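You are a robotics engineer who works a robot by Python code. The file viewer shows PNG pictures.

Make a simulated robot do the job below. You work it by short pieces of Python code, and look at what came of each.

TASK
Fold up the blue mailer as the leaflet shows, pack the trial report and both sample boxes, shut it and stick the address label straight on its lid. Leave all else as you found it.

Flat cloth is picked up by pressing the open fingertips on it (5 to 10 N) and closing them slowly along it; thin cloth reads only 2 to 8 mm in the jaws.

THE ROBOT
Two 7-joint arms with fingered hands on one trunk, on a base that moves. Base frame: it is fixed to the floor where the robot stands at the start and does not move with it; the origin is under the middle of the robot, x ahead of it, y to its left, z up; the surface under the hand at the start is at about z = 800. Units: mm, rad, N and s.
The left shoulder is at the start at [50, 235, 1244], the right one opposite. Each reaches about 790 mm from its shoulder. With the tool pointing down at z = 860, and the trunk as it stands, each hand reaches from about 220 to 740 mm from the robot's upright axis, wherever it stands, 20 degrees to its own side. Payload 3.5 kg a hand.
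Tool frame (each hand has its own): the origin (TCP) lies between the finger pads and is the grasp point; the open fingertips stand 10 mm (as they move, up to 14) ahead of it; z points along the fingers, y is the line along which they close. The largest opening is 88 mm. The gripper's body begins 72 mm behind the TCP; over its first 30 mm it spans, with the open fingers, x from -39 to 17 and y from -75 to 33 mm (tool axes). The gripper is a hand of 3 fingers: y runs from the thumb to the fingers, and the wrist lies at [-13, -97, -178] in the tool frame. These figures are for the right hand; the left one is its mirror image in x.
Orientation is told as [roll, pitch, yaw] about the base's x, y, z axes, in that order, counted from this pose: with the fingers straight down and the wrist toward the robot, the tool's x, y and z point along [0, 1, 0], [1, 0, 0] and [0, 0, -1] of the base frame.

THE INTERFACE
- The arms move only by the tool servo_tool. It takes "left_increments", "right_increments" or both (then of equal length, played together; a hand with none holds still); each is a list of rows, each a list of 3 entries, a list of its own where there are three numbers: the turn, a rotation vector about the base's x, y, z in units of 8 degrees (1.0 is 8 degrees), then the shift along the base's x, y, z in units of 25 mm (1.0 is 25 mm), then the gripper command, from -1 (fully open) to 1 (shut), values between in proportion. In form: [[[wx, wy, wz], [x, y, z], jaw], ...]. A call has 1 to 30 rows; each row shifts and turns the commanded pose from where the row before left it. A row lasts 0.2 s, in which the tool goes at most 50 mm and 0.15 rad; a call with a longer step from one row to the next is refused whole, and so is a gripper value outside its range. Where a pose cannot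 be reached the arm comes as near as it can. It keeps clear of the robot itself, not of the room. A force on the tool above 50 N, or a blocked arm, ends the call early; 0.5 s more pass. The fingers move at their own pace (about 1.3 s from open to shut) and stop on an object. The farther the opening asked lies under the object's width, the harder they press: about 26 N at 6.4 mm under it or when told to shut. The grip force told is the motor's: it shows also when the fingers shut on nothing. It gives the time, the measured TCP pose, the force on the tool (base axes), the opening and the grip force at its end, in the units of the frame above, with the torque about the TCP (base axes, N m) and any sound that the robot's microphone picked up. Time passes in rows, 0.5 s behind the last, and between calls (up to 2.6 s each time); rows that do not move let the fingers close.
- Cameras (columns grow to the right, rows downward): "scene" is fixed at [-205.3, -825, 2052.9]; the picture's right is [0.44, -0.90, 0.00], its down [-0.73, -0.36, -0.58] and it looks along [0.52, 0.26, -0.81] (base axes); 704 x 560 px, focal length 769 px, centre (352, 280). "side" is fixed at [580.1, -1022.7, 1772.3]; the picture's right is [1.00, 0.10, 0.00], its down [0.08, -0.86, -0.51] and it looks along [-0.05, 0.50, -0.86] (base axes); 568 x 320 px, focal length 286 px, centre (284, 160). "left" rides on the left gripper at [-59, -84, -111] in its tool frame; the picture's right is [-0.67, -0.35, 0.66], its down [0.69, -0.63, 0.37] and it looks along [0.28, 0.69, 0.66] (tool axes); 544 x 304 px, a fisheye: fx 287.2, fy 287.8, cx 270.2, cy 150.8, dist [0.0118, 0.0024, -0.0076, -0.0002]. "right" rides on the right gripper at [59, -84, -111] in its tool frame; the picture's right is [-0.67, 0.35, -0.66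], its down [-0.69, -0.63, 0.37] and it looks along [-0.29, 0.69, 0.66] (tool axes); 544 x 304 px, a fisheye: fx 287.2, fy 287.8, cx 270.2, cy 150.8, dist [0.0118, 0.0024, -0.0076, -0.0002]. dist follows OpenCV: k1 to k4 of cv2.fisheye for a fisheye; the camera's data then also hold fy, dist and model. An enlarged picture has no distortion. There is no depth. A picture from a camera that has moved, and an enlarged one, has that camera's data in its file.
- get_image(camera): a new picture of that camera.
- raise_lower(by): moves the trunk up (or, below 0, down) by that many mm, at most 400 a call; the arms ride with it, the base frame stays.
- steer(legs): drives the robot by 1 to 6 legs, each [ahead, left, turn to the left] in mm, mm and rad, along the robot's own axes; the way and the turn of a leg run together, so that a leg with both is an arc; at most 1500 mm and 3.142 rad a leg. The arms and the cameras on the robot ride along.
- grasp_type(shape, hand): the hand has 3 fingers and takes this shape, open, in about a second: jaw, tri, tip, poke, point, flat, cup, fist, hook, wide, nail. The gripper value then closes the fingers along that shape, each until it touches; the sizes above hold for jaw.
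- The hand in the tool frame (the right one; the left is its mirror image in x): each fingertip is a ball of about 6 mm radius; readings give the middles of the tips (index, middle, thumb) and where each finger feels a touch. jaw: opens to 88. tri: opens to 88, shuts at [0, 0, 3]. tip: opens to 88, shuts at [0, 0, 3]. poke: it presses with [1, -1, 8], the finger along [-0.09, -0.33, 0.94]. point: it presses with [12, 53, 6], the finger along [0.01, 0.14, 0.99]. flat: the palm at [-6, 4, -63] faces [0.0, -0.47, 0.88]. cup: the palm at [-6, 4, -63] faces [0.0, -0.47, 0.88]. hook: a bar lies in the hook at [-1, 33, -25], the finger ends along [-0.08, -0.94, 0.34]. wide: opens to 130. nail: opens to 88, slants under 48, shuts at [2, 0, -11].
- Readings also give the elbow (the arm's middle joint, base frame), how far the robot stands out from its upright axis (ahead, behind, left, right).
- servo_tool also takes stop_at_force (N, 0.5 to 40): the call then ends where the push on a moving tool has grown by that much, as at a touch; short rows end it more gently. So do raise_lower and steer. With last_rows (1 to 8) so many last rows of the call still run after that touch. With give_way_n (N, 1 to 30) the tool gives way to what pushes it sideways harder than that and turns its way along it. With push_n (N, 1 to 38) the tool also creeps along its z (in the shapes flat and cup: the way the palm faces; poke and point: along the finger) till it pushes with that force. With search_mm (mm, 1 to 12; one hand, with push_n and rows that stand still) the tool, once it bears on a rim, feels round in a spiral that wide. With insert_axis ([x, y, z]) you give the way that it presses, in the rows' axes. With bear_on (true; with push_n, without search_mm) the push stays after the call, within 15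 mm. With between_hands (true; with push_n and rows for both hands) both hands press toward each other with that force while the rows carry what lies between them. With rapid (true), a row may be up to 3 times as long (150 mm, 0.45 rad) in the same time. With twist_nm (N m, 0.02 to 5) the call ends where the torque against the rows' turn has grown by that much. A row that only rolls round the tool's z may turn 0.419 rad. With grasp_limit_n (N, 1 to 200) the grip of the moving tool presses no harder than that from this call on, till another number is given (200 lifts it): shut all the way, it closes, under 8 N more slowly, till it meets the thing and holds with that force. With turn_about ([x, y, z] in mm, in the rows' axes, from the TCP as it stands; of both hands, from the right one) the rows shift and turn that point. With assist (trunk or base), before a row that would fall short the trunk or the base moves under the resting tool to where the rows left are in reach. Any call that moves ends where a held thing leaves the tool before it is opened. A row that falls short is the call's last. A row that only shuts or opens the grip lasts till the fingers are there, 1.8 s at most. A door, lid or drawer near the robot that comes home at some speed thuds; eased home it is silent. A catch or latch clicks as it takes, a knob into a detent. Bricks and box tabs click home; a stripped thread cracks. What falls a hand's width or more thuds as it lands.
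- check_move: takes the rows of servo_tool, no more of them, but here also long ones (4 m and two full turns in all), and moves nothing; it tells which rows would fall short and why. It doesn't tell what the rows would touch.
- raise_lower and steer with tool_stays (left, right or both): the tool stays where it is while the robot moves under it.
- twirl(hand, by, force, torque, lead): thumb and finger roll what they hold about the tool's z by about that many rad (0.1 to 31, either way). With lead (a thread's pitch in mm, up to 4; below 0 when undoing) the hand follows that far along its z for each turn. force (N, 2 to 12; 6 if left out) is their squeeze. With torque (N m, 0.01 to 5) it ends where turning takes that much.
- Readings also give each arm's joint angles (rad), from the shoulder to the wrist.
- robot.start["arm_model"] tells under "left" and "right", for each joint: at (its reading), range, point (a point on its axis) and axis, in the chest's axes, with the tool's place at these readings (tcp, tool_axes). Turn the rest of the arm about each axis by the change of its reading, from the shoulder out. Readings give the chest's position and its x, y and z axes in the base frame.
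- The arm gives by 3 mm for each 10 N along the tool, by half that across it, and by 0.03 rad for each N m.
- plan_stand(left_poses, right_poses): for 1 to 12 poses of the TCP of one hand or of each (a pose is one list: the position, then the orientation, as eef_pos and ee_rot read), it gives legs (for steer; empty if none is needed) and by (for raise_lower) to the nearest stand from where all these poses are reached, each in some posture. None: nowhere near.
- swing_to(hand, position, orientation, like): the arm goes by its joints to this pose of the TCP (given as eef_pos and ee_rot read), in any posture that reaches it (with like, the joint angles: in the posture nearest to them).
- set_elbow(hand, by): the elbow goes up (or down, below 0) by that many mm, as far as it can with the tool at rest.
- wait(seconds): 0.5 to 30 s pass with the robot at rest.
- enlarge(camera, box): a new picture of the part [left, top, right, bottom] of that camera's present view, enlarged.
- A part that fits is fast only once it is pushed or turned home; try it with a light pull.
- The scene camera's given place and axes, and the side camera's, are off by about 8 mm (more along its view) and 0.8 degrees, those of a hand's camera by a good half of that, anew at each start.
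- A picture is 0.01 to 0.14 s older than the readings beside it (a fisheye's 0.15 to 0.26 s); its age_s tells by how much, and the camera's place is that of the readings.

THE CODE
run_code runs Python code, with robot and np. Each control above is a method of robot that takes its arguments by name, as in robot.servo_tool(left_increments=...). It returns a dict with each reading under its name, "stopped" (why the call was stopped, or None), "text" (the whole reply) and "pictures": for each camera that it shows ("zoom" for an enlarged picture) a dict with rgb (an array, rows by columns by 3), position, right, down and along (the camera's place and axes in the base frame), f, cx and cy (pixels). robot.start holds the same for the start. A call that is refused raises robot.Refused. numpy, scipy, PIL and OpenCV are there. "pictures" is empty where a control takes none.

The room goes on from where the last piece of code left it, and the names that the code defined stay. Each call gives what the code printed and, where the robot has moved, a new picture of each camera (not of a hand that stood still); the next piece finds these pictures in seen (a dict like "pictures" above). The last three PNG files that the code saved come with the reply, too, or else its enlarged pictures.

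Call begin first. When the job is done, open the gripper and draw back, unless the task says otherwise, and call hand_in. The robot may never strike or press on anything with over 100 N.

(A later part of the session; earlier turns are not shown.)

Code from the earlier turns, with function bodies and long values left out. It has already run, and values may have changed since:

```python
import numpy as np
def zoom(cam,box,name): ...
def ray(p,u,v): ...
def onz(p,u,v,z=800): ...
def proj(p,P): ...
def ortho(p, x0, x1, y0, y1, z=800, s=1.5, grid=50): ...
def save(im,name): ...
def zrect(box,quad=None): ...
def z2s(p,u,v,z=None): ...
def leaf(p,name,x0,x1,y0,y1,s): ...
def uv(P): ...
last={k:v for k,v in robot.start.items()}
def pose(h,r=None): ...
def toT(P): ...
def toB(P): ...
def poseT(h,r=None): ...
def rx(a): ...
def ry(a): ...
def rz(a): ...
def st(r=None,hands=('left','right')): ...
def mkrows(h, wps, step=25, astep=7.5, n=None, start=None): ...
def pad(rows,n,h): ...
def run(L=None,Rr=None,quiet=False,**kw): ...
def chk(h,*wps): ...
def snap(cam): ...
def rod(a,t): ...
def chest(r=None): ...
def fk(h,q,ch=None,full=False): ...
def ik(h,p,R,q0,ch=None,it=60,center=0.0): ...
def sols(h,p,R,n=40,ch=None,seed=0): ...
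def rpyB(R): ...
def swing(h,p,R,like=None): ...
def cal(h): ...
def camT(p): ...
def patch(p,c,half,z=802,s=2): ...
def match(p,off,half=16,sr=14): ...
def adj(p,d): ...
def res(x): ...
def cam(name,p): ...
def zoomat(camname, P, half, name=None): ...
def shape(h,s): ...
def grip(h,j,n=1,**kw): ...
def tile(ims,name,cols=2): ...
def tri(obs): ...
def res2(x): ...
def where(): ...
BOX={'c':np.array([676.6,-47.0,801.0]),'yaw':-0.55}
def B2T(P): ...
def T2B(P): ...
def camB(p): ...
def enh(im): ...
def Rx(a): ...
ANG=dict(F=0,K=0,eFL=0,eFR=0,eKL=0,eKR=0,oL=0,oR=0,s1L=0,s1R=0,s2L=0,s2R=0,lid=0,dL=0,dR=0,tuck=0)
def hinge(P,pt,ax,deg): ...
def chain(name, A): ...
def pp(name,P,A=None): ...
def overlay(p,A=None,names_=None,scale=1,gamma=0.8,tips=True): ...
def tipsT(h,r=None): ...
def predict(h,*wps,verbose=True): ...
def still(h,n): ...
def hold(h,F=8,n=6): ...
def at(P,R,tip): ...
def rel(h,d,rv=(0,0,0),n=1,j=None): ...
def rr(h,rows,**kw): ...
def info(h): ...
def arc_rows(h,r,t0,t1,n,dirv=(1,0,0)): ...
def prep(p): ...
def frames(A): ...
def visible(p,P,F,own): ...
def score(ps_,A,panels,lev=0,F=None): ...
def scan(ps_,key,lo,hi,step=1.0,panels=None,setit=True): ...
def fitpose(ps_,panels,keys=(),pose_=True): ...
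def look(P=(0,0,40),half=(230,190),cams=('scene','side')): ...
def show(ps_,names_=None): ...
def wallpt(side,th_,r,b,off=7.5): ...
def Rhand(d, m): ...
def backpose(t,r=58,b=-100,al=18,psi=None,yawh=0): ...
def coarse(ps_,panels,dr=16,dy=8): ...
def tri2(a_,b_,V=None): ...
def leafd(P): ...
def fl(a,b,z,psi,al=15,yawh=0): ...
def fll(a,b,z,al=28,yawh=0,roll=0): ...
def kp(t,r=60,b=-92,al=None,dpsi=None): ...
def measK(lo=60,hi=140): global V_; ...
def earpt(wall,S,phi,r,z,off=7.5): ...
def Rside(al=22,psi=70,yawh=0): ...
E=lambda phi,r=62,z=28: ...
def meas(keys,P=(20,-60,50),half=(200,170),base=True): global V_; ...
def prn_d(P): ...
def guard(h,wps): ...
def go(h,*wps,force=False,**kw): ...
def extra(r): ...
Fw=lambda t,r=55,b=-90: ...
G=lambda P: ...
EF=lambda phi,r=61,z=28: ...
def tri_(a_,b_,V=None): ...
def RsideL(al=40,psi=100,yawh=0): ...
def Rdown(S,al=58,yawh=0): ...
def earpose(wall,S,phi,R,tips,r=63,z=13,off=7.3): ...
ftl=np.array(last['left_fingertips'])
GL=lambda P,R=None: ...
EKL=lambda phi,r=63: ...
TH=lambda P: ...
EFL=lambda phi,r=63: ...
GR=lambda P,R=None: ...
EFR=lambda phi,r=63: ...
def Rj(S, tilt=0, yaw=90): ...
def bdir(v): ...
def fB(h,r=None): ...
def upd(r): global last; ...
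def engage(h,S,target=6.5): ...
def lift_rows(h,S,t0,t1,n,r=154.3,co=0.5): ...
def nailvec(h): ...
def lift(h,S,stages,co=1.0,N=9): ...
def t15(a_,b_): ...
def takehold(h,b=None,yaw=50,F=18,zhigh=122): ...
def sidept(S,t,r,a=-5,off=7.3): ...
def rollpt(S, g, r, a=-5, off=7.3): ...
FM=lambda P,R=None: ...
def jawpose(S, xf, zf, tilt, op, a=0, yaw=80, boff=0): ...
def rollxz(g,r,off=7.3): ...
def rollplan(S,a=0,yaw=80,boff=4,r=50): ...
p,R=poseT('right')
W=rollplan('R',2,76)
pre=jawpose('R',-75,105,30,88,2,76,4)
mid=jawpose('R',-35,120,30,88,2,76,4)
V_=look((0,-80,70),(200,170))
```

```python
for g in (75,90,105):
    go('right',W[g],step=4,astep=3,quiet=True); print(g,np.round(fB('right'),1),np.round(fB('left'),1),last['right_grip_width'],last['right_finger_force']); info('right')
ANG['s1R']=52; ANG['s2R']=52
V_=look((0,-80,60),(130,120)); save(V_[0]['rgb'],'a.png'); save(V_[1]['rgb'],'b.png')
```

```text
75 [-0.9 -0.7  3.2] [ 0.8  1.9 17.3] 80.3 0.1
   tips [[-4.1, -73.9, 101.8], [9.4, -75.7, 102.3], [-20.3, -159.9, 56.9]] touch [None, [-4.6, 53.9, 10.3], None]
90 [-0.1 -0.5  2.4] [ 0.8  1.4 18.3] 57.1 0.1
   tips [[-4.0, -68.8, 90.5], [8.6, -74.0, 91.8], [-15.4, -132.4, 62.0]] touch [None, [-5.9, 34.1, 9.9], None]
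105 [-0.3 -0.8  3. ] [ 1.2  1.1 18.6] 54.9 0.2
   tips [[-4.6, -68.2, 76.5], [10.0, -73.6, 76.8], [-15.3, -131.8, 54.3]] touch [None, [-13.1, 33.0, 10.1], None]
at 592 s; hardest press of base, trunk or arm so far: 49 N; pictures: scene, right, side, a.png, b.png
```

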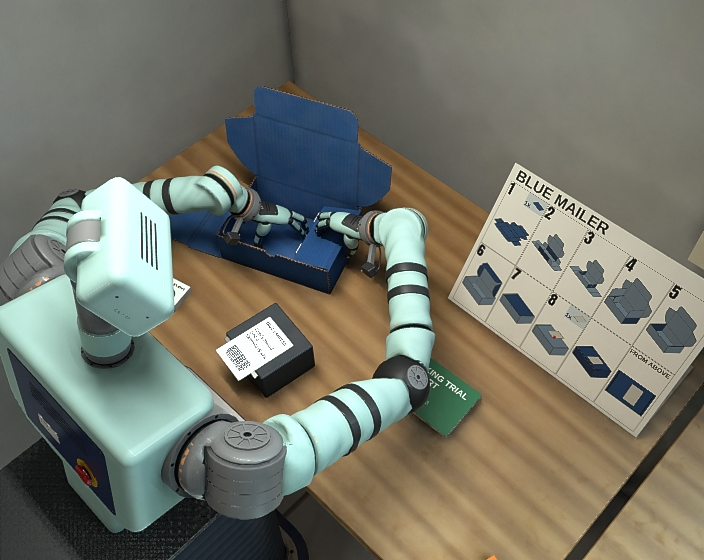

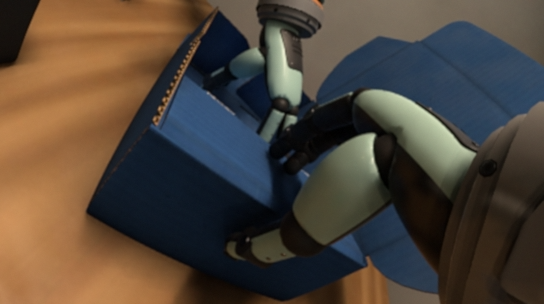

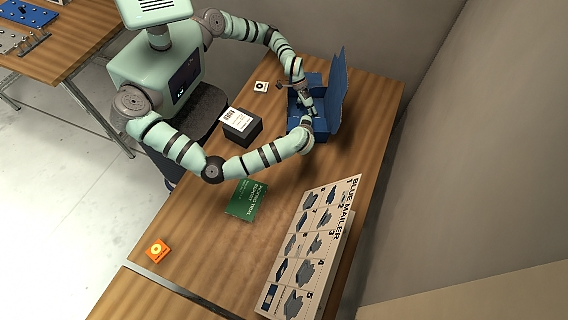

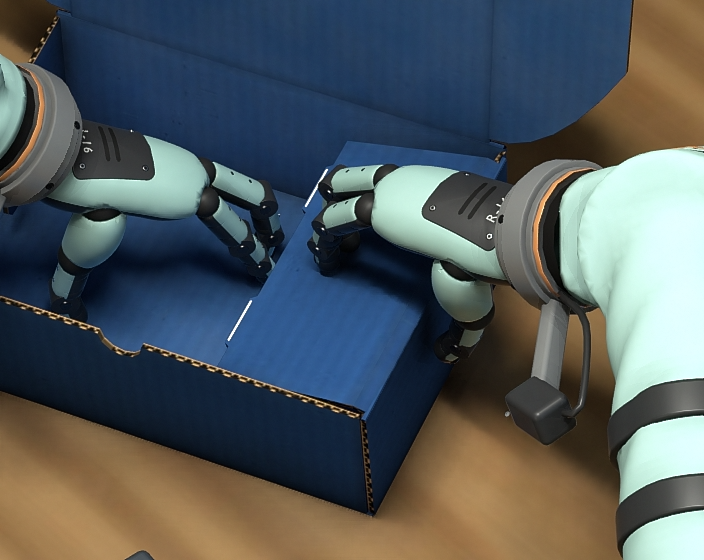

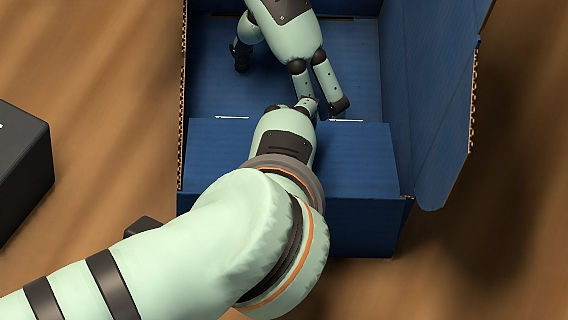

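```python
for g in (120,135,150):
    r=go('right',W[g],step=3,astep=3,quiet=True); print(g,np.round(fB('right'),1),np.round(fB('left'),1),last['right_grip_width'],last['right_finger_force']); info('right'); extra(r)
ANG['s1R']=75; ANG['s2R']=75
V_=look((0,-80,60),(130,120)); save(V_[0]['rgb'],'a.png'); save(V_[1]['rgb'],'b.png'); save(snap('left')['rgb'],'c.png')
```

```text
120 [1.1 0.4 1.7] [ 0.2  1.9 18.6] 49.9 0.0
   tips [[-4.6, -71.3, 64.7], [9.6, -74.4, 63.7], [-14.2, -132.3, 49.7]] touch [None, [-13.6, 29.7, 9.8], None]
  > left_touch: [-, [8.7, 53.8, 10.1], [-4.7, -49.8, 6.5]]
  > right_touch: [-, [-13.6, 29.7, 9.8], -]
135 [ 1.8 -0.4  3.2] [-0.5  1.1 19.4] 37.6 2.6
   tips [[-7.4, -80.4, 52.3], [7.6, -81.5, 52.8], [-14.1, -128.4, 43.1]] touch [[4.6, 20.2, 6.1], [-12.3, 25.5, 8.7], [0.9, -19.7, 3.3]]
  > left_touch: [-, [8.2, 53.3, 10.3], [-4.4, -50.6, 7.0]]
  > right_touch: [[4.6, 20.2, 6.1], [-12.3, 25.5, 8.7], [0.9, -19.7, 3.3]]
150 [-2.6 -1.1  3.5] [ 0.8  1.1 17. ] 28.4 3.6
   tips [[-5.2, -93.5, 40.7], [9.6, -94.0, 41.1], [-8.9, -128.3, 35.4]] touch [[3.8, 11.7, 3.3], [-11.3, 16.3, 4.1], [0.7, -12.8, 2.3]]
  > left_touch: [-, [8.3, 52.1, 8.1], [-4.1, -49.9, 7.1]]
  > right_touch: [[3.8, 11.7, 3.3], [-11.3, 16.3, 4.1], [0.7, -12.8, 2.3]]
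at 599 s; hardest press of base, trunk or arm so far: 49 N; pictures: scene, right, side, a.png, b.png, c.png
```

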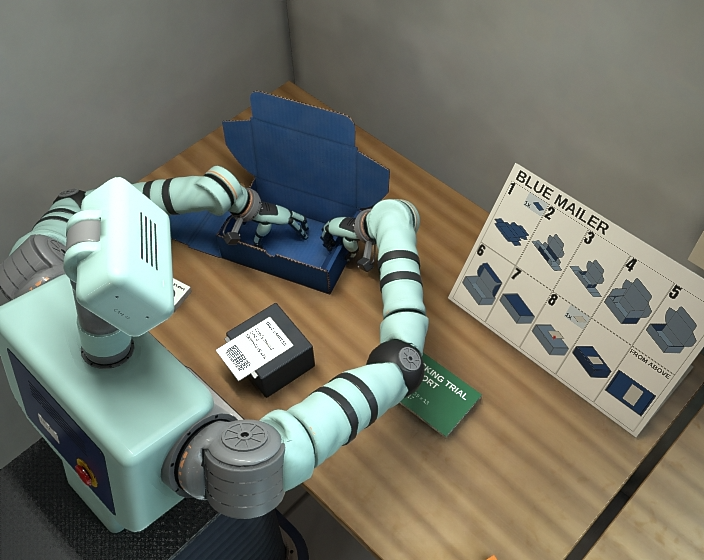

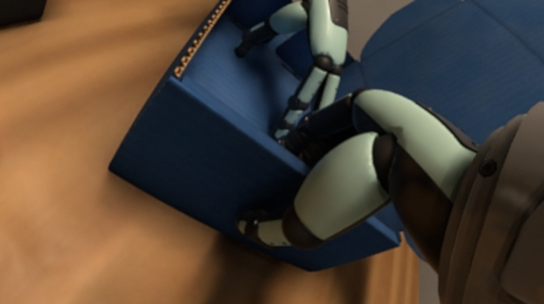

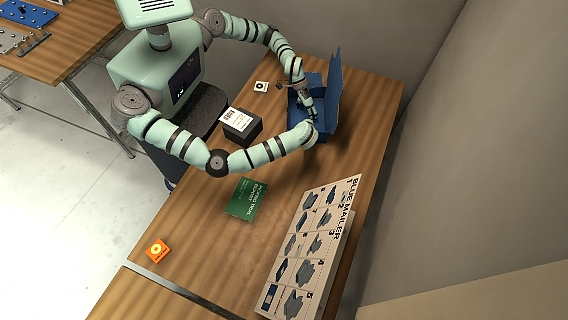

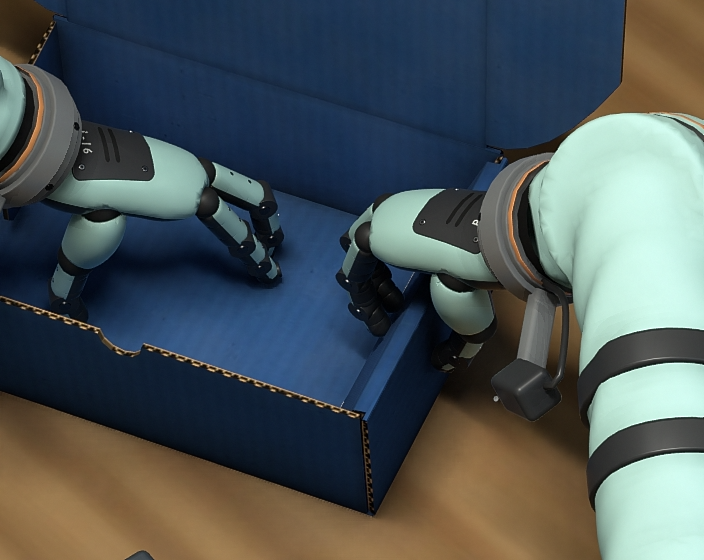

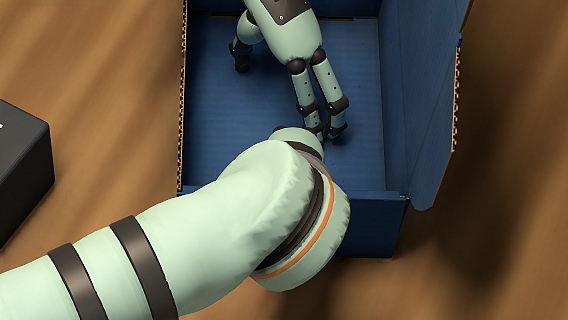

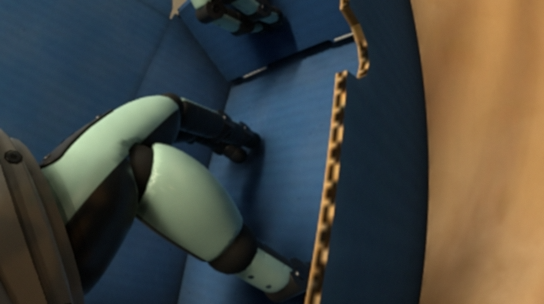

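```python
W2=rollplan('R',2,76,boff=1.5)
for g in (165,180):
    r=go('right',W2[g],step=2,astep=2,quiet=True,grasp_limit_n=24); print(g,np.round(fB('right'),1),np.round(fB('left'),1),last['right_grip_width'],last['right_finger_force']); info('right'); extra(r)
r=grip('right',1.0,n=3); info('right'); print(r['text'][-700:])
V_=look((0,-80,60),(130,120)); save(V_[0]['rgb'],'a.png'); save(V_[1]['rgb'],'b.png')
zoomat('left',B2T([0,-114,10]),90,'c.png')
```

```text
165 [-0.5 -0.6  6.3] [ 0.1 -0.3 18.3] 21.9 8.6
   tips [[-3.8, -97.3, 36.3], [10.6, -96.8, 34.6], [-6.5, -127.2, 33.5]] touch [[3.7, 10.9, 3.4], [-11.0, 15.3, 5.9], [1.1, -12.4, 2.3]]
  > left_touch: [-, [8.5, 52.7, 8.9], [-3.9, -49.7, 7.4]]
  > right_touch: [[3.7, 10.9, 3.4], [-11.0, 15.3, 5.9], [1.1, -12.4, 2.3]]
180 [ 0.8  7.7 19.2] [ 2.2 -1.5 18.3] 20.3 24.3
   tips [[-6.1, -99.2, 33.9], [10.3, -96.6, 33.1], [-6.2, -126.6, 33.2]] touch [[4.9, 11.2, 3.2], [-12.0, 17.0, 8.6], [1.4, -11.8, 1.9]]
  > left_touch: [-, [8.2, 53.4, 9.0], [-4.0, -49.2, 7.4]]
  > right_touch: [[4.9, 11.2, 3.2], [-12.0, 17.0, 8.6], [1.4, -11.8, 1.9]]
R p [ 677.8 -174.6  836.9] rpy [-0.5 -0.4 96.7] F [-3.3  8.  18. ] w 20.2 gf 24.0 elb [ 493. -470. 1002.] q [ 1.43  0.34 -0.92  1.02  2.03 -1.44 -0.5 ]
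  > left_touch: [-, [8.0, 53.4, 8.9], [-3.6, -48.7, 7.2]]
  > right_touch: [[5.0, 11.8, 3.2], [-11.4, 17.2, 7.9], [1.2, -11.8, 2.1]]
   tips [[-7.4, -97.9, 34.8], [8.9, -95.3, 34.0], [-7.5, -125.3, 34.1]] touch [[5.0, 11.8, 3.2], [-11.4, 17.2, 7.9], [1.2, -11.8, 2.1]]
dth: 20.2
right_finger_force: 24.0
right_shape: jaw
right_fingertips: [[6.6, 12.5, 2.1], [-8.6, 18.9, 3.1], [0.1, -14.2, 2.7]]
right_touch: [[5.0, 11.8, 3.2], [-11.4, 17.2, 7.9], [1.2, -11.8, 2.1]]
right_joint angles: [1.429, 0.344, -0.923, 1.016, 2.03, -1.442, -0.497]
right_elbow: [334.7, -593.3, 1002.5]
right joints allow a turn about the tool's z of: [2.793, -0.349]
trunk travel left (down, up): [-170.0, 284.0]
robot x, y, heading: [36.5, -255.9, -0.299]
stands out: [648.0, 259.0, 526.0, 310.0]
chest position: [69.4, -265.3, 1090.1]
chest axes: [[0.9342, -0.288, -0.2107], [0.2944, 0.9557, -0.0013], [0.2017, -0.0608, 0.9776]]
hardest press of base, trunk or arm so far: 49 N
stops so far: 2
at 606 s; hardest press of base, trunk or arm so far: 49 N; pictures: scene, right, side, a.png, b.png, c.png
```

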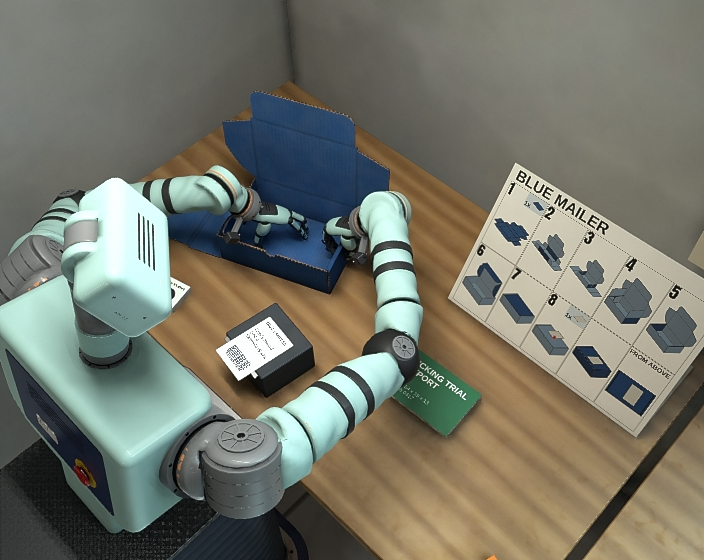

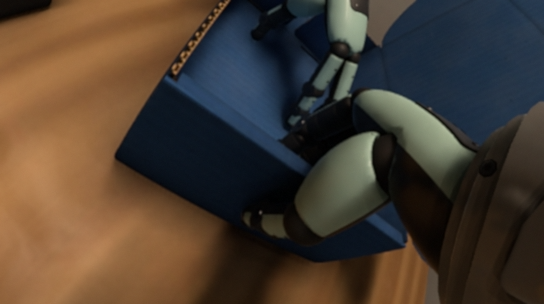

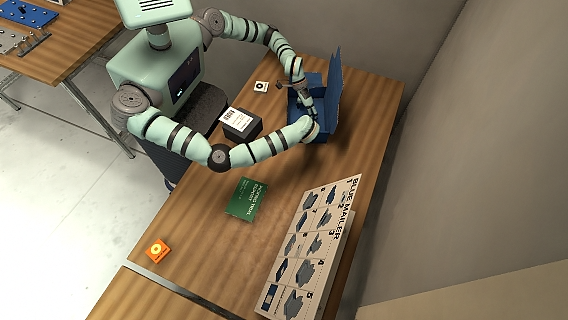

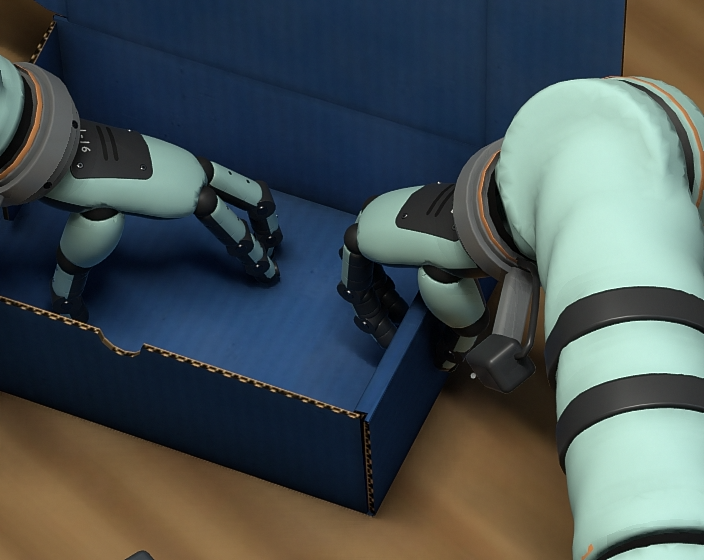

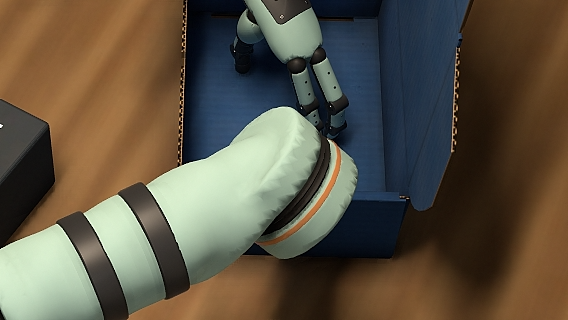

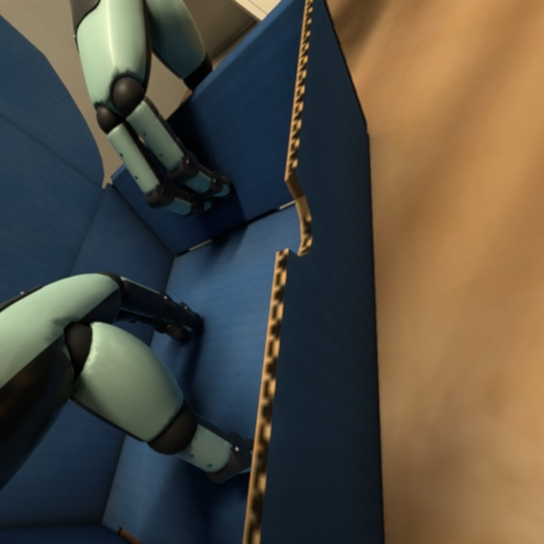

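```python
for i in range(3):
    r=rr('right',rel('right',(0,0,2.2),n=2)+still('right',2),quiet=True); print(np.round(fB('right'),1),np.round(fB('left'),1),last['right_grip_width'],last['right_finger_force']); info('right'); extra(r)
```

```text
[ 0.5  8.8 13.8] [ 3.1 -2.6 17.3] 19.7 24.1
   tips [[-6.5, -96.7, 34.9], [8.8, -95.6, 34.2], [-7.7, -125.5, 34.4]] touch [[4.7, 11.2, 3.6], [-12.5, 16.8, 7.9], [1.6, -12.3, 1.4]]
  > left_touch: [-, [8.2, 52.9, 9.8], [-4.0, -49.5, 7.9]]
  > right_touch: [[4.7, 11.2, 3.6], [-12.5, 16.8, 7.9], [1.6, -12.3, 1.4]]
[-1.9  9.   9.6] [ 3.6 -2.6 17.1] 19.7 23.8
   tips [[-6.3, -96.4, 33.5], [8.9, -95.7, 34.4], [-7.4, -125.8, 34.7]] touch [[5.4, 10.5, 2.5], [-11.9, 16.8, 8.4], [1.0, -11.8, 2.0]]
  > left_touch: [-, [7.7, 53.5, 8.6], [-4.8, -50.2, 6.5]]
  > right_touch: [[5.4, 10.5, 2.5], [-11.9, 16.8, 8.4], [1.0, -11.8, 2.0]]
[-2.2  9.4  5.4] [ 3.4 -2.3 17.4] 19.6 23.8
   tips [[-6.2, -97.4, 33.4], [9.0, -96.7, 34.2], [-7.4, -126.8, 34.6]] touch [[4.9, 10.8, 3.8], [-11.7, 16.9, 8.0], [1.0, -11.2, 2.0]]
  > left_touch: [-, [8.1, 52.1, 8.8], [-4.1, -49.7, 6.9]]
  > right_touch: [[4.9, 10.8, 3.8], [-11.7, 16.9, 8.0], [1.0, -11.2, 2.0]]
at 611 s; hardest press of base, trunk or arm so far: 49 N; pictures: scene, side
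```

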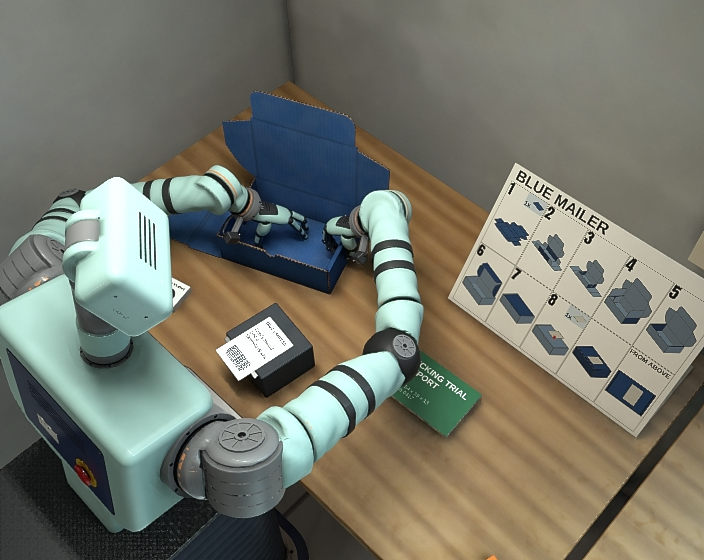

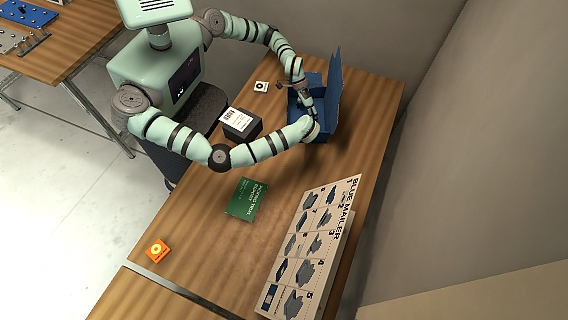

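```python
q=zoomat('left',B2T([0,-105,3]),40)
im=q['rgb'].astype(float); im=np.clip((im/255)**0.55*255*1.15,0,255).astype(np.uint8); save(im,'a.png')
print(q['rgb'].shape)
for P in ([43,-114.8,1.6],[-43,-114.8,1.6],[43,-100,1.6],[0,-100,1.6]): print(P,np.round(proj(q,B2T(P))))
q2=zoomat('right',B2T([0,-121,50]),110); im=q2['rgb'].astype(float); save(np.clip((im/255)**0.6*255*1.15,0,255).astype(np.uint8),'b.png')
q3=zoomat('scene',B2T([-60,-115,60]),45); save(q3['rgb'],'c.png')
```

```text
(544, 544, 3)
[43, -114.8, 1.6] [156. 279.]
[-43, -114.8, 1.6] [410. 147.]
[43, -100, 1.6] [148. 316.]
[0, -100, 1.6] [258. 263.]
at 614 s; hardest press of base, trunk or arm so far: 49 N; pictures: a.png, b.png, c.png
```

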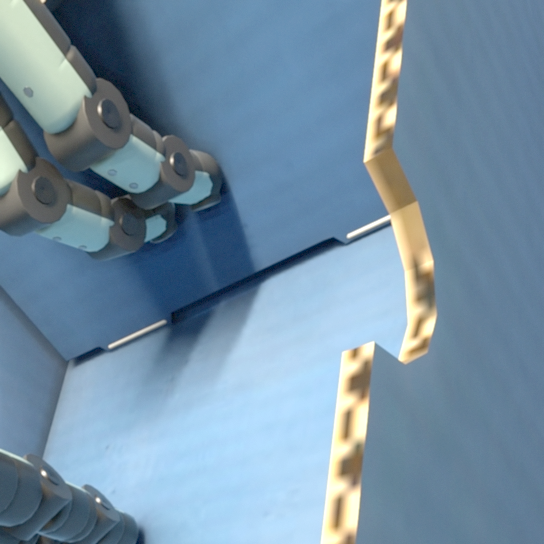

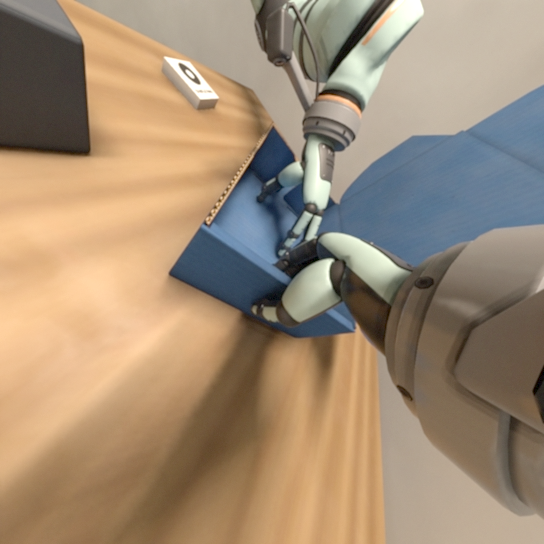

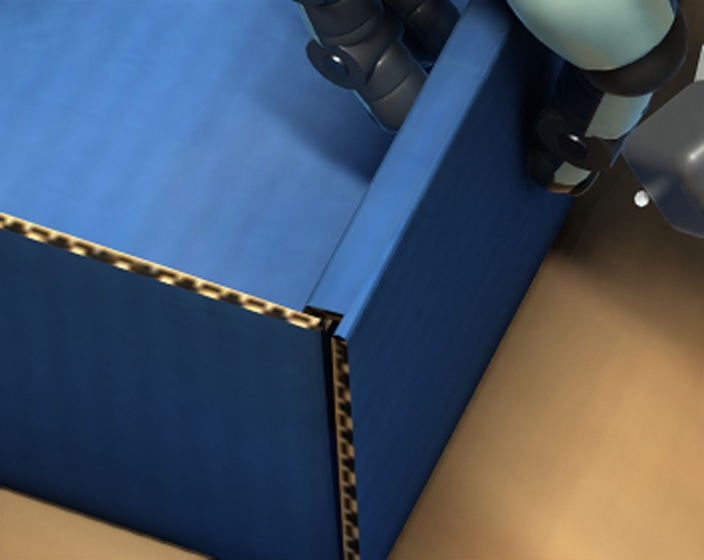

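```python
ax=bdir([1,0,0])   # +rotation about a: +b side goes up
for i in range(3):
    r=rr('right',rel('right',(0,0,1.0),rv=ax*4,n=3)+still('right',2),quiet=True); print(np.round(fB('right'),1),np.round(fB('left'),1),last['right_grip_width'],last['right_finger_force']); info('right'); extra(r)
    if last['right_grip_width']<11: break
def bright(q,g=0.55): return np.clip((q['rgb']/255.)**g*255*1.15,0,255).astype(np.uint8)
q=zoomat('left',B2T([0,-105,3]),40); save(bright(q),'a.png')
```

```text
[-1.4  7.9  2.6] [ 1.6 -1.3 19. ] 19.8 23.9
   tips [[-5.6, -99.3, 35.2], [8.9, -97.5, 35.3], [-5.7, -127.6, 35.2]] touch [[3.8, 12.4, 2.9], [-10.9, 16.1, 6.4], [0.2, -10.9, 1.8]]
  > left_touch: [-, [7.9, 52.3, 10.1], [-4.4, -49.8, 7.1]]
  > right_touch: [[3.8, 12.4, 2.9], [-10.9, 16.1, 6.4], [0.2, -10.9, 1.8]]
[-0.8  5.3  1.1] [ 1.4 -2.1 18.1] 18.5 23.8
   tips [[-7.7, -100.8, 35.6], [9.7, -99.9, 36.2], [-6.3, -126.9, 34.6]] touch [[7.1, 9.2, 3.6], [-10.0, 14.1, 4.3], [1.2, -8.8, 2.0]]
  > left_touch: [-, [8.1, 52.1, 8.4], [-4.3, -49.7, 7.2]]
  > right_touch: [[7.1, 9.2, 3.6], [-10.0, 14.1, 4.3], [1.2, -8.8, 2.0]]
[-0.5  3.  -0.5] [ 0.8 -1.  18.8] 17.1 24.0
   tips [[-6.4, -102.2, 37.3], [10.1, -102.4, 36.9], [-5.8, -126.9, 34.5]] touch [[5.7, 8.6, 2.8], [-9.5, 13.2, 3.2], [0.8, -7.5, 1.9]]
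  > left_touch: [-, [7.3, 52.7, 8.5], [-3.9, -50.6, 6.4]]
  > right_touch: [[5.7, 8.6, 2.8], [-9.5, 13.2, 3.2], [0.8, -7.5, 1.9]]
at 620 s; hardest press of base, trunk or arm so far: 49 N; pictures: scene, right, side, a.png
```

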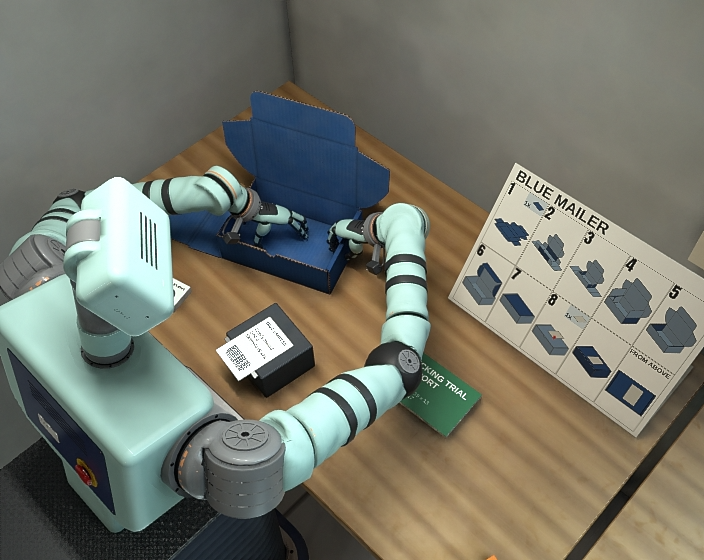

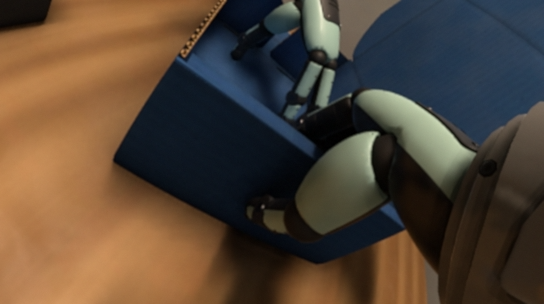

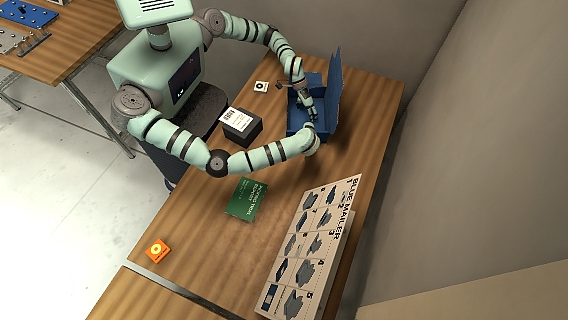

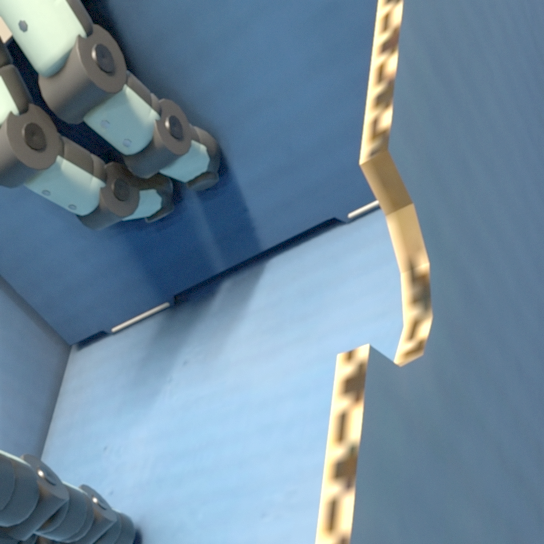

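```python
for i in range(3):
    r=rr('right',rel('right',bdir([0,-0.8,0.8]),rv=ax*3,n=3)+still('right',2),quiet=True,grasp_limit_n=200); print(np.round(fB('right'),1),np.round(fB('left'),1),last['right_grip_width'],last['right_finger_force']); info('right'); extra(r)
    if last['right_grip_width']<11: break
q=zoomat('left',B2T([0,-105,3]),40); save(bright(q),'a.png')
```

```text
[-2.2  0.1 -2.7] [ 1.1 -0.2 18.8] 12.3 26.2
   tips [[-5.2, -111.2, 36.9], [8.6, -109.4, 35.6], [-3.8, -127.7, 31.4]] touch [[2.9, 4.6, 0.2], [-10.2, 7.6, 1.1], [-0.5, -5.7, 2.2]]
  > left_touch: [-, [7.8, 51.5, 9.6], [-3.2, -50.1, 7.3]]
  > right_touch: [[2.9, 4.6, 0.2], [-10.2, 7.6, 1.1], [-0.5, -5.7, 2.2]]
[-3.  -0.2 -5.8] [ 0.7  0.4 18.8] 11.2 26.2
   tips [[-5.4, -111.5, 37.8], [9.9, -110.4, 36.1], [-4.0, -127.7, 31.4]] touch [[2.6, 3.7, 1.3], [-11.4, 7.0, 1.2], [-0.2, -6.0, 1.5]]
  > left_touch: [-, [8.0, 52.1, 8.7], [-4.1, -49.9, 6.9]]
  > right_touch: [[2.6, 3.7, 1.3], [-11.4, 7.0, 1.2], [-0.2, -6.0, 1.5]]
[-2.6  1.  -8.7] [ 1.4  0.1 19.2] 10.6 26.1
   tips [[-5.7, -112.3, 36.9], [9.8, -112.1, 37.4], [-4.4, -127.0, 33.2]] touch [[3.1, 3.7, 1.3], [-11.2, 7.5, 1.3], [-0.6, -5.6, 2.4]]
  > left_touch: [-, [7.4, 53.2, 10.1], [-5.1, -49.7, 7.3]]
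  > right_touch: [[3.1, 3.7, 1.3], [-11.2, 7.5, 1.3], [-0.6, -5.6, 2.4]]
at 626 s; hardest press of base, trunk or arm so far: 49 N; pictures: scene, right, side, a.png
```

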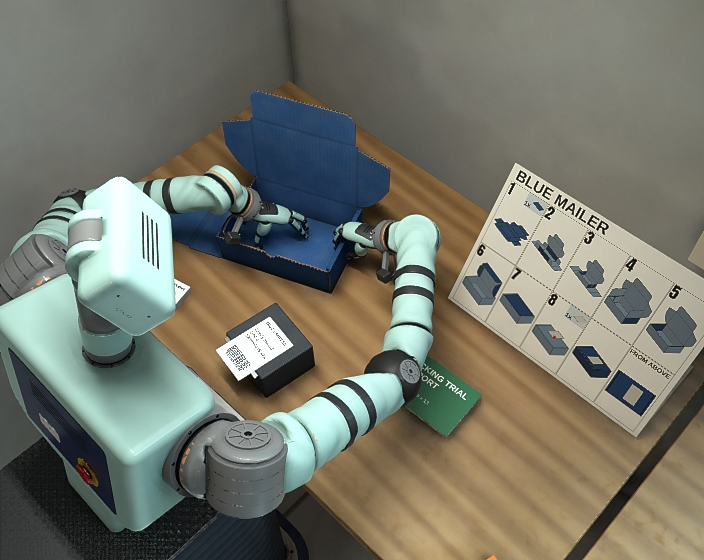

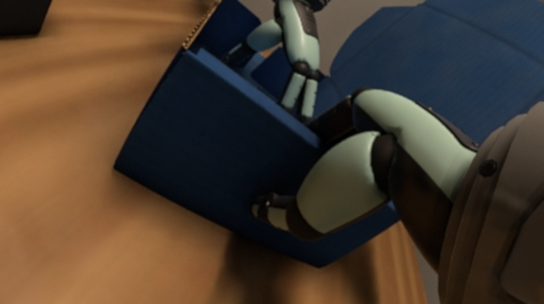

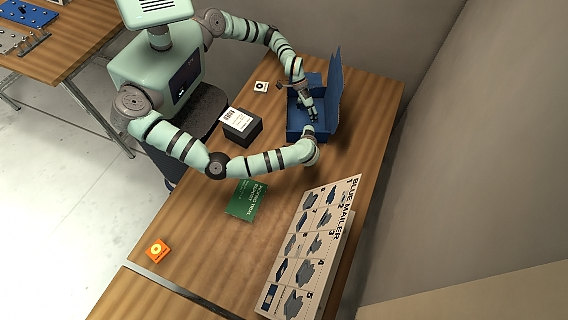

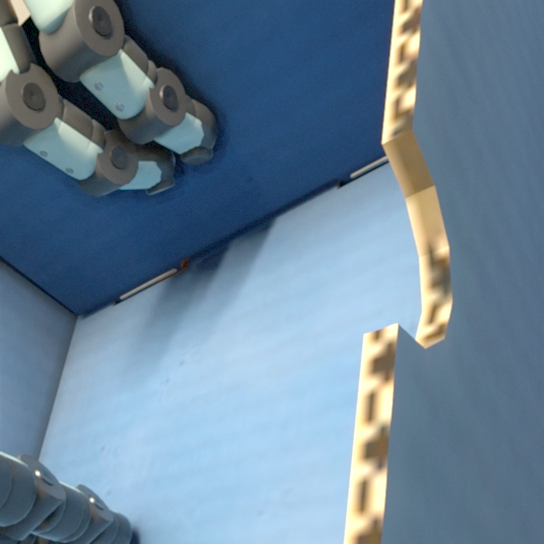

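```python
for i in range(4):
    r=rr('right',rel('right',bdir([0,0.3,-2.0]),rv=-ax*5,n=3)+still('right',2),quiet=True); print(np.round(fB('right'),1),np.round(fB('left'),1),last['right_grip_width'],last['right_finger_force']); info('right'); extra(r)
    print([l for l in r['text'].split('\n') if 'sound' in l.lower() or 'click' in l.lower()])
q=zoomat('left',B2T([0,-105,3]),40); save(bright(q),'a.png')
```

```text
[-1.5  1.3 -4.1] [ 1.2 -0.8 17.7] 10.1 25.8
   tips [[-5.7, -111.9, 36.2], [9.7, -111.7, 36.7], [-3.7, -128.8, 32.7]] touch [[3.6, 3.9, 1.0], [-10.7, 7.4, 0.2], [-0.7, -5.0, 2.5]]
  > left_touch: [-, [6.9, 52.6, 10.1], [-3.6, -50.2, 7.4]]
  > right_touch: [[3.6, 3.9, 1.0], [-10.7, 7.4, 0.2], [-0.7, -5.0, 2.5]]
[]
[-0.5  2.7  1.9] [ 3.1 -2.  17.4] 10.6 25.6
   tips [[-5.3, -112.7, 37.8], [10.8, -113.1, 36.3], [-2.2, -128.0, 34.8]] touch [[2.6, 4.7, 0.7], [-10.4, 6.6, 0.8], [-1.5, -5.1, 2.0]]
  > left_touch: [-, [8.1, 53.0, 8.9], [-3.8, -50.3, 7.0]]
  > right_touch: [[2.6, 4.7, 0.7], [-10.4, 6.6, 0.8], [-1.5, -5.1, 2.0]]
[]
[0.  1.5 4.3] [ 2.9 -1.5 17. ] 11.5 25.9
   tips [[-4.6, -112.7, 36.3], [8.2, -111.5, 36.9], [-2.6, -127.7, 35.3]] touch [[2.9, 3.6, 0.4], [-10.3, 7.0, 0.2], [-1.0, -4.9, 1.0]]
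  > left_touch: [-, [8.0, 53.6, 9.3], [-3.9, -49.8, 6.9]]
  > right_touch: [[2.9, 3.6, 0.4], [-10.3, 7.0, 0.2], [-1.0, -4.9, 1.0]]
[]
[0.4 2.6 6.6] [ 3.1 -2.5 17. ] 11.6 26.0
   tips [[-4.9, -111.6, 34.5], [8.4, -110.9, 34.8], [-2.4, -127.1, 34.5]] touch [[4.1, 2.8, 1.8], [-9.9, 6.5, 1.9], [-0.6, -5.9, 0.8]]
  > left_touch: [-, [8.1, 52.9, 8.7], [-4.2, -50.0, 6.9]]
  > right_touch: [[4.1, 2.8, 1.8], [-9.9, 6.5, 1.9], [-0.6, -5.9, 0.8]]
[]
at 633 s; hardest press of base, trunk or arm so far: 49 N; pictures: scene, right, side, a.png
```

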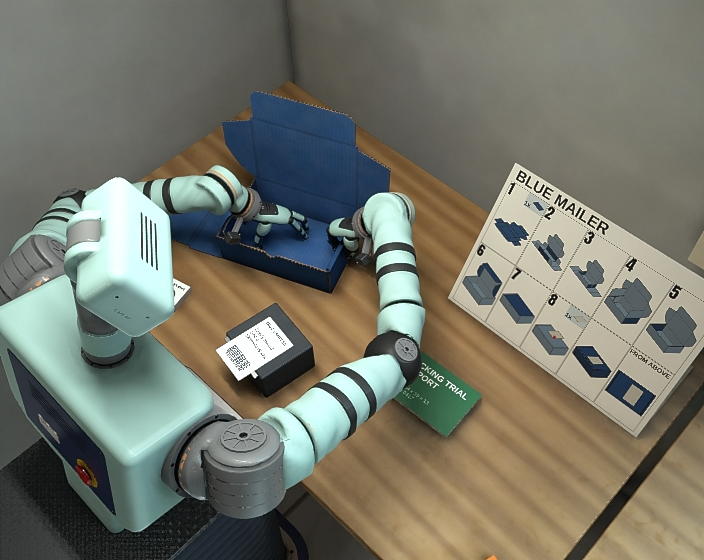

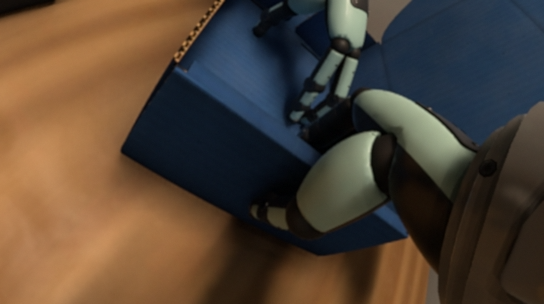

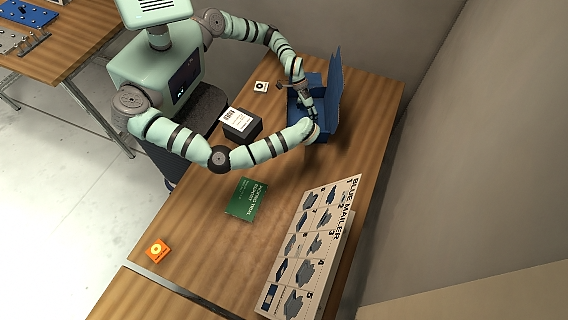

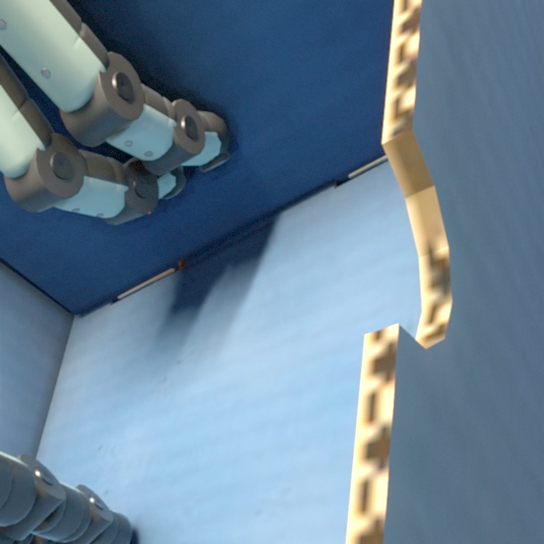

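```python
print(list(r.keys()))
r=grip('right',0.55,n=3,quiet=True); print(np.round(fB('right'),1),last['right_grip_width'],last['right_finger_force']); info('right'); extra(r)
r=grip('right',0.1,n=3,quiet=True); print(np.round(fB('right'),1),last['right_grip_width'],last['right_finger_force']); info('right'); extra(r)
q=zoomat('left',B2T([0,-112,3]),30); save(bright(q),'a.png')
```

```text
['stopped', 'text', 'clock', 'left_eef_pos', 'left_ee_rot', 'left_force', 'left_mean force', 'left_still pressing with', 'left_moment', 'left_grip_width', 'left_finger_force', 'left_shape', 'left_fingertips', 'left_touch', 'left_joint angles', 'left_elbow', 'right_eef_pos', 'right_ee_rot', 'right_force', 'right_mean force', 'right_moment', 'right_grip_width', 'right_finger_force', 'right_shape', 'right_fingertips', 'right_touch', 'right_joint angles', 'right_elbow', "right joints allow a turn about the tool's z of", 'trunk travel left (down, up)', 'robot x, y, heading', 'stands out', 'chest position', 'chest axes', 'hardest press of base, trunk or arm so far', 'stops so far', 'pictures']
[ 0.4 -0.1  0.2] 20.4 0.0
   tips [[-4.4, -100.3, 32.6], [9.9, -104.2, 32.5], [-5.8, -133.1, 34.1]] touch None
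  > left_touch: [-, [8.3, 52.5, 10.6], [-3.6, -49.5, 6.5]]
  > heard: click, click
[ 0.  -0.1  0.1] 37.4 0.1
   tips [[-0.9, -92.0, 32.3], [12.3, -94.6, 33.2], [-8.6, -143.3, 32.9]] touch None
  > left_touch: [-, [8.0, 52.1, 9.0], [-3.9, -50.1, 6.5]]
at 639 s; hardest press of base, trunk or arm so far: 49 N; pictures: scene, right, side, a.png
```

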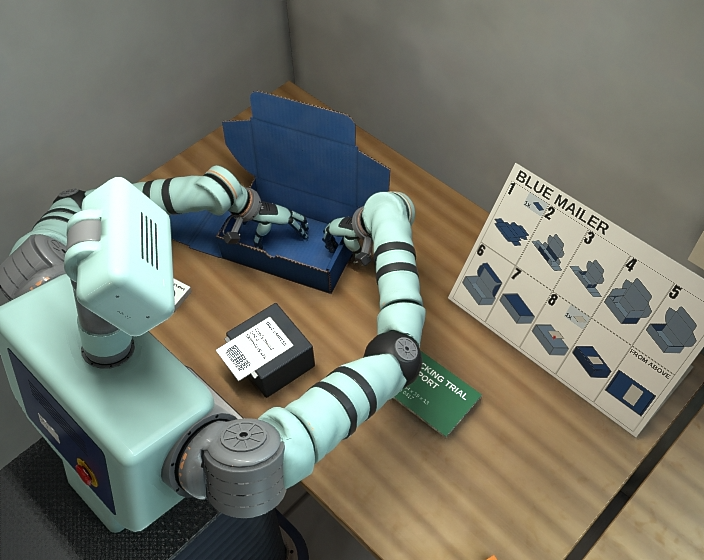

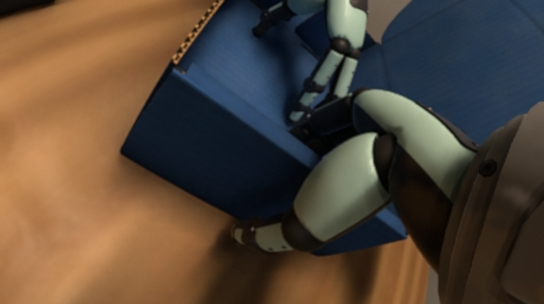

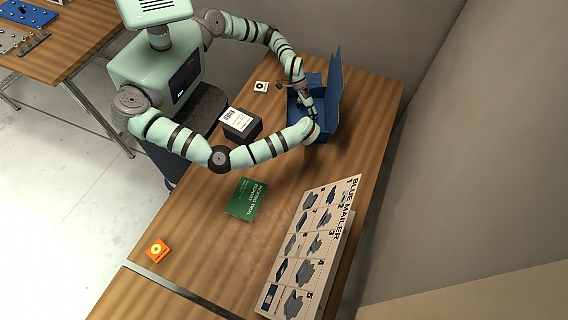

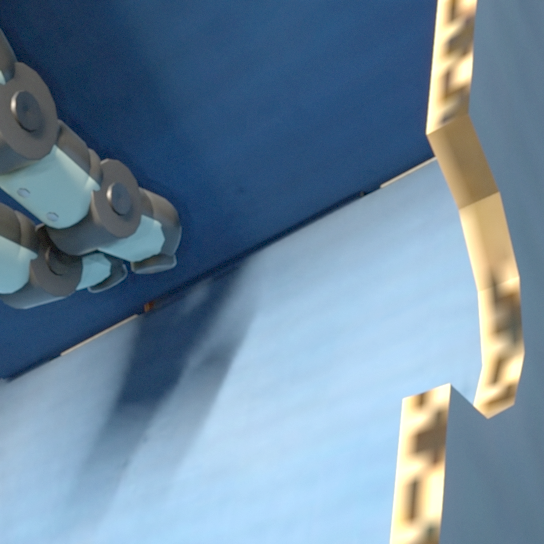

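```python
ANG['oR']=90; ANG['s1R']=90; ANG['s2R']=90
B0=dict(BOX)
def leftplan(yawh=22,yj=70):
    Rl=Rdown('L',26,yawh); F=lambda P:(at(P,Rl,ftl[1]),Rl)
    wp=[(B2T([-3,22,130]),poseT('left')[1]),F(B2T([-30,290,120])),F(B2T([-30,290,11])),F(B2T([-30,255,11])),F(sidept('L',30,112)),F(sidept('L',48,66)),F(sidept('L',90,66))]
    W=rollplan('L',0,yj,0)
    wp+= [jawpose('L',-75,105,30,88,0,yj)]+[W[g] for g in (0,60,90,135,180)]
    return wp
for c,yaw in (((642,-69),20.7),((650,-130),20),((655,-175),20),((655,-175),10),((670,-175),30),((650,-130),5)):
    BOX['c']=np.array([*c,800.]); BOX['yaw']=yaw
    wp=leftplan(); o=predict('left',*wp,verbose=False)
    e=np.array([a[1] for a in o]); w=np.array([a[2] for a in o])
    print(c,yaw,guard('left',wp),'elbow vmax %.0f zmin %.0f wrist vmax %.0f'%(e[:,1].max(),e[:,2].min(),w[:,1].max()))
BOX.update(B0)
```

```text
(642, -69) 20.7 ['wrist v 358', 'elbow z 883'] elbow vmax 295 zmin 883 wrist vmax 358
(650, -130) 20 ['wrist v 300', 'elbow z 877'] elbow vmax 290 zmin 877 wrist vmax 300
(655, -175) 20 ['elbow z 873'] elbow vmax 287 zmin 873 wrist vmax 255
(655, -175) 10 ['elbow z 882'] elbow vmax 283 zmin 882 wrist vmax 296
(670, -175) 30 [] elbow vmax 308 zmin 918 wrist vmax 202
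(650, -130) 5 ['wrist v 356', 'elbow z 894'] elbow vmax 286 zmin 894 wrist vmax 356
at 639 s; hardest press of base, trunk or arm so far: 49 N; pictures: none, as the robot has not moved
```

```python
p,R=poseT('left')
go('left',(p+[0,0,40],R),(B2T([-10,40,135]),R),step=15,quiet=True)
grip('right',1.0,n=2,grasp_limit_n=16); info('right')
p,R=poseT('right'); pb=T2B(p)
cn=np.array([668,-168,800.]); yn=29.
pn=cn+rz(yn)@pb; Rn=rz(yn-BOX['yaw'])@R
print(guard('right',[(pn,Rn)])); predict('right',(pn,Rn))
go('right',(pn+[0,0,1],Rn),step=7,astep=1.5); info('right')
BOX['c']=cn; BOX['yaw']=yn
V_=look((0,0,70),(260,220)); 
show(V_)
```

```text
R p [ 681.6 -179.7  836.2] rpy [-0.1 -0.3 96.8] F [ 0.4 -0.2 -0.6] w 5.6 gf 15.7 elb [ 493. -475. 1001.] q [ 1.42  0.36 -0.9   1.04  2.03 -1.46 -0.48]
  > right_touch: [[5.5, 3.9, 3.4], [-11.0, 6.7, 3.1], [0.5, -5.2, 1.8]]
   tips [[-8.2, -110.9, 33.4], [10.4, -109.4, 33.1], [-3.1, -126.8, 34.0]] touch [[5.5, 3.9, 3.4], [-11.0, 6.7, 3.1], [0.5, -5.2, 1.8]]
[]
right err 0.000 elbow [ 501. -487. 1017.] wrist [ 761. -363. 1016.] q [ 1.45  0.41 -0.82  0.76  2.24 -1.73 -0.79]
R p [ 724.8 -272.8  837.6] rpy [ -0.1  -0.3 105.1] F [ 0.3  0.9 -0.8] w 6.0 gf 16.0 elb [ 498. -487. 1016.] q [ 1.45  0.41 -0.8   0.76  2.22 -1.75 -0.79]
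  > right_touch: [[0.0, 3.8, 3.6], [-8.0, 5.2, 1.9], [-1.3, -4.7, 1.8]]
   tips [[5.2, -212.5, 35.4], [14.8, -212.9, 35.0], [5.7, -229.1, 35.5]] touch [[0.0, 3.8, 3.6], [-8.0, 5.2, 1.9], [-1.3, -4.7, 1.8]]
at 650 s; hardest press of base, trunk or arm so far: 49 N; pictures: scene, right, left, side, a.png, b.png
```

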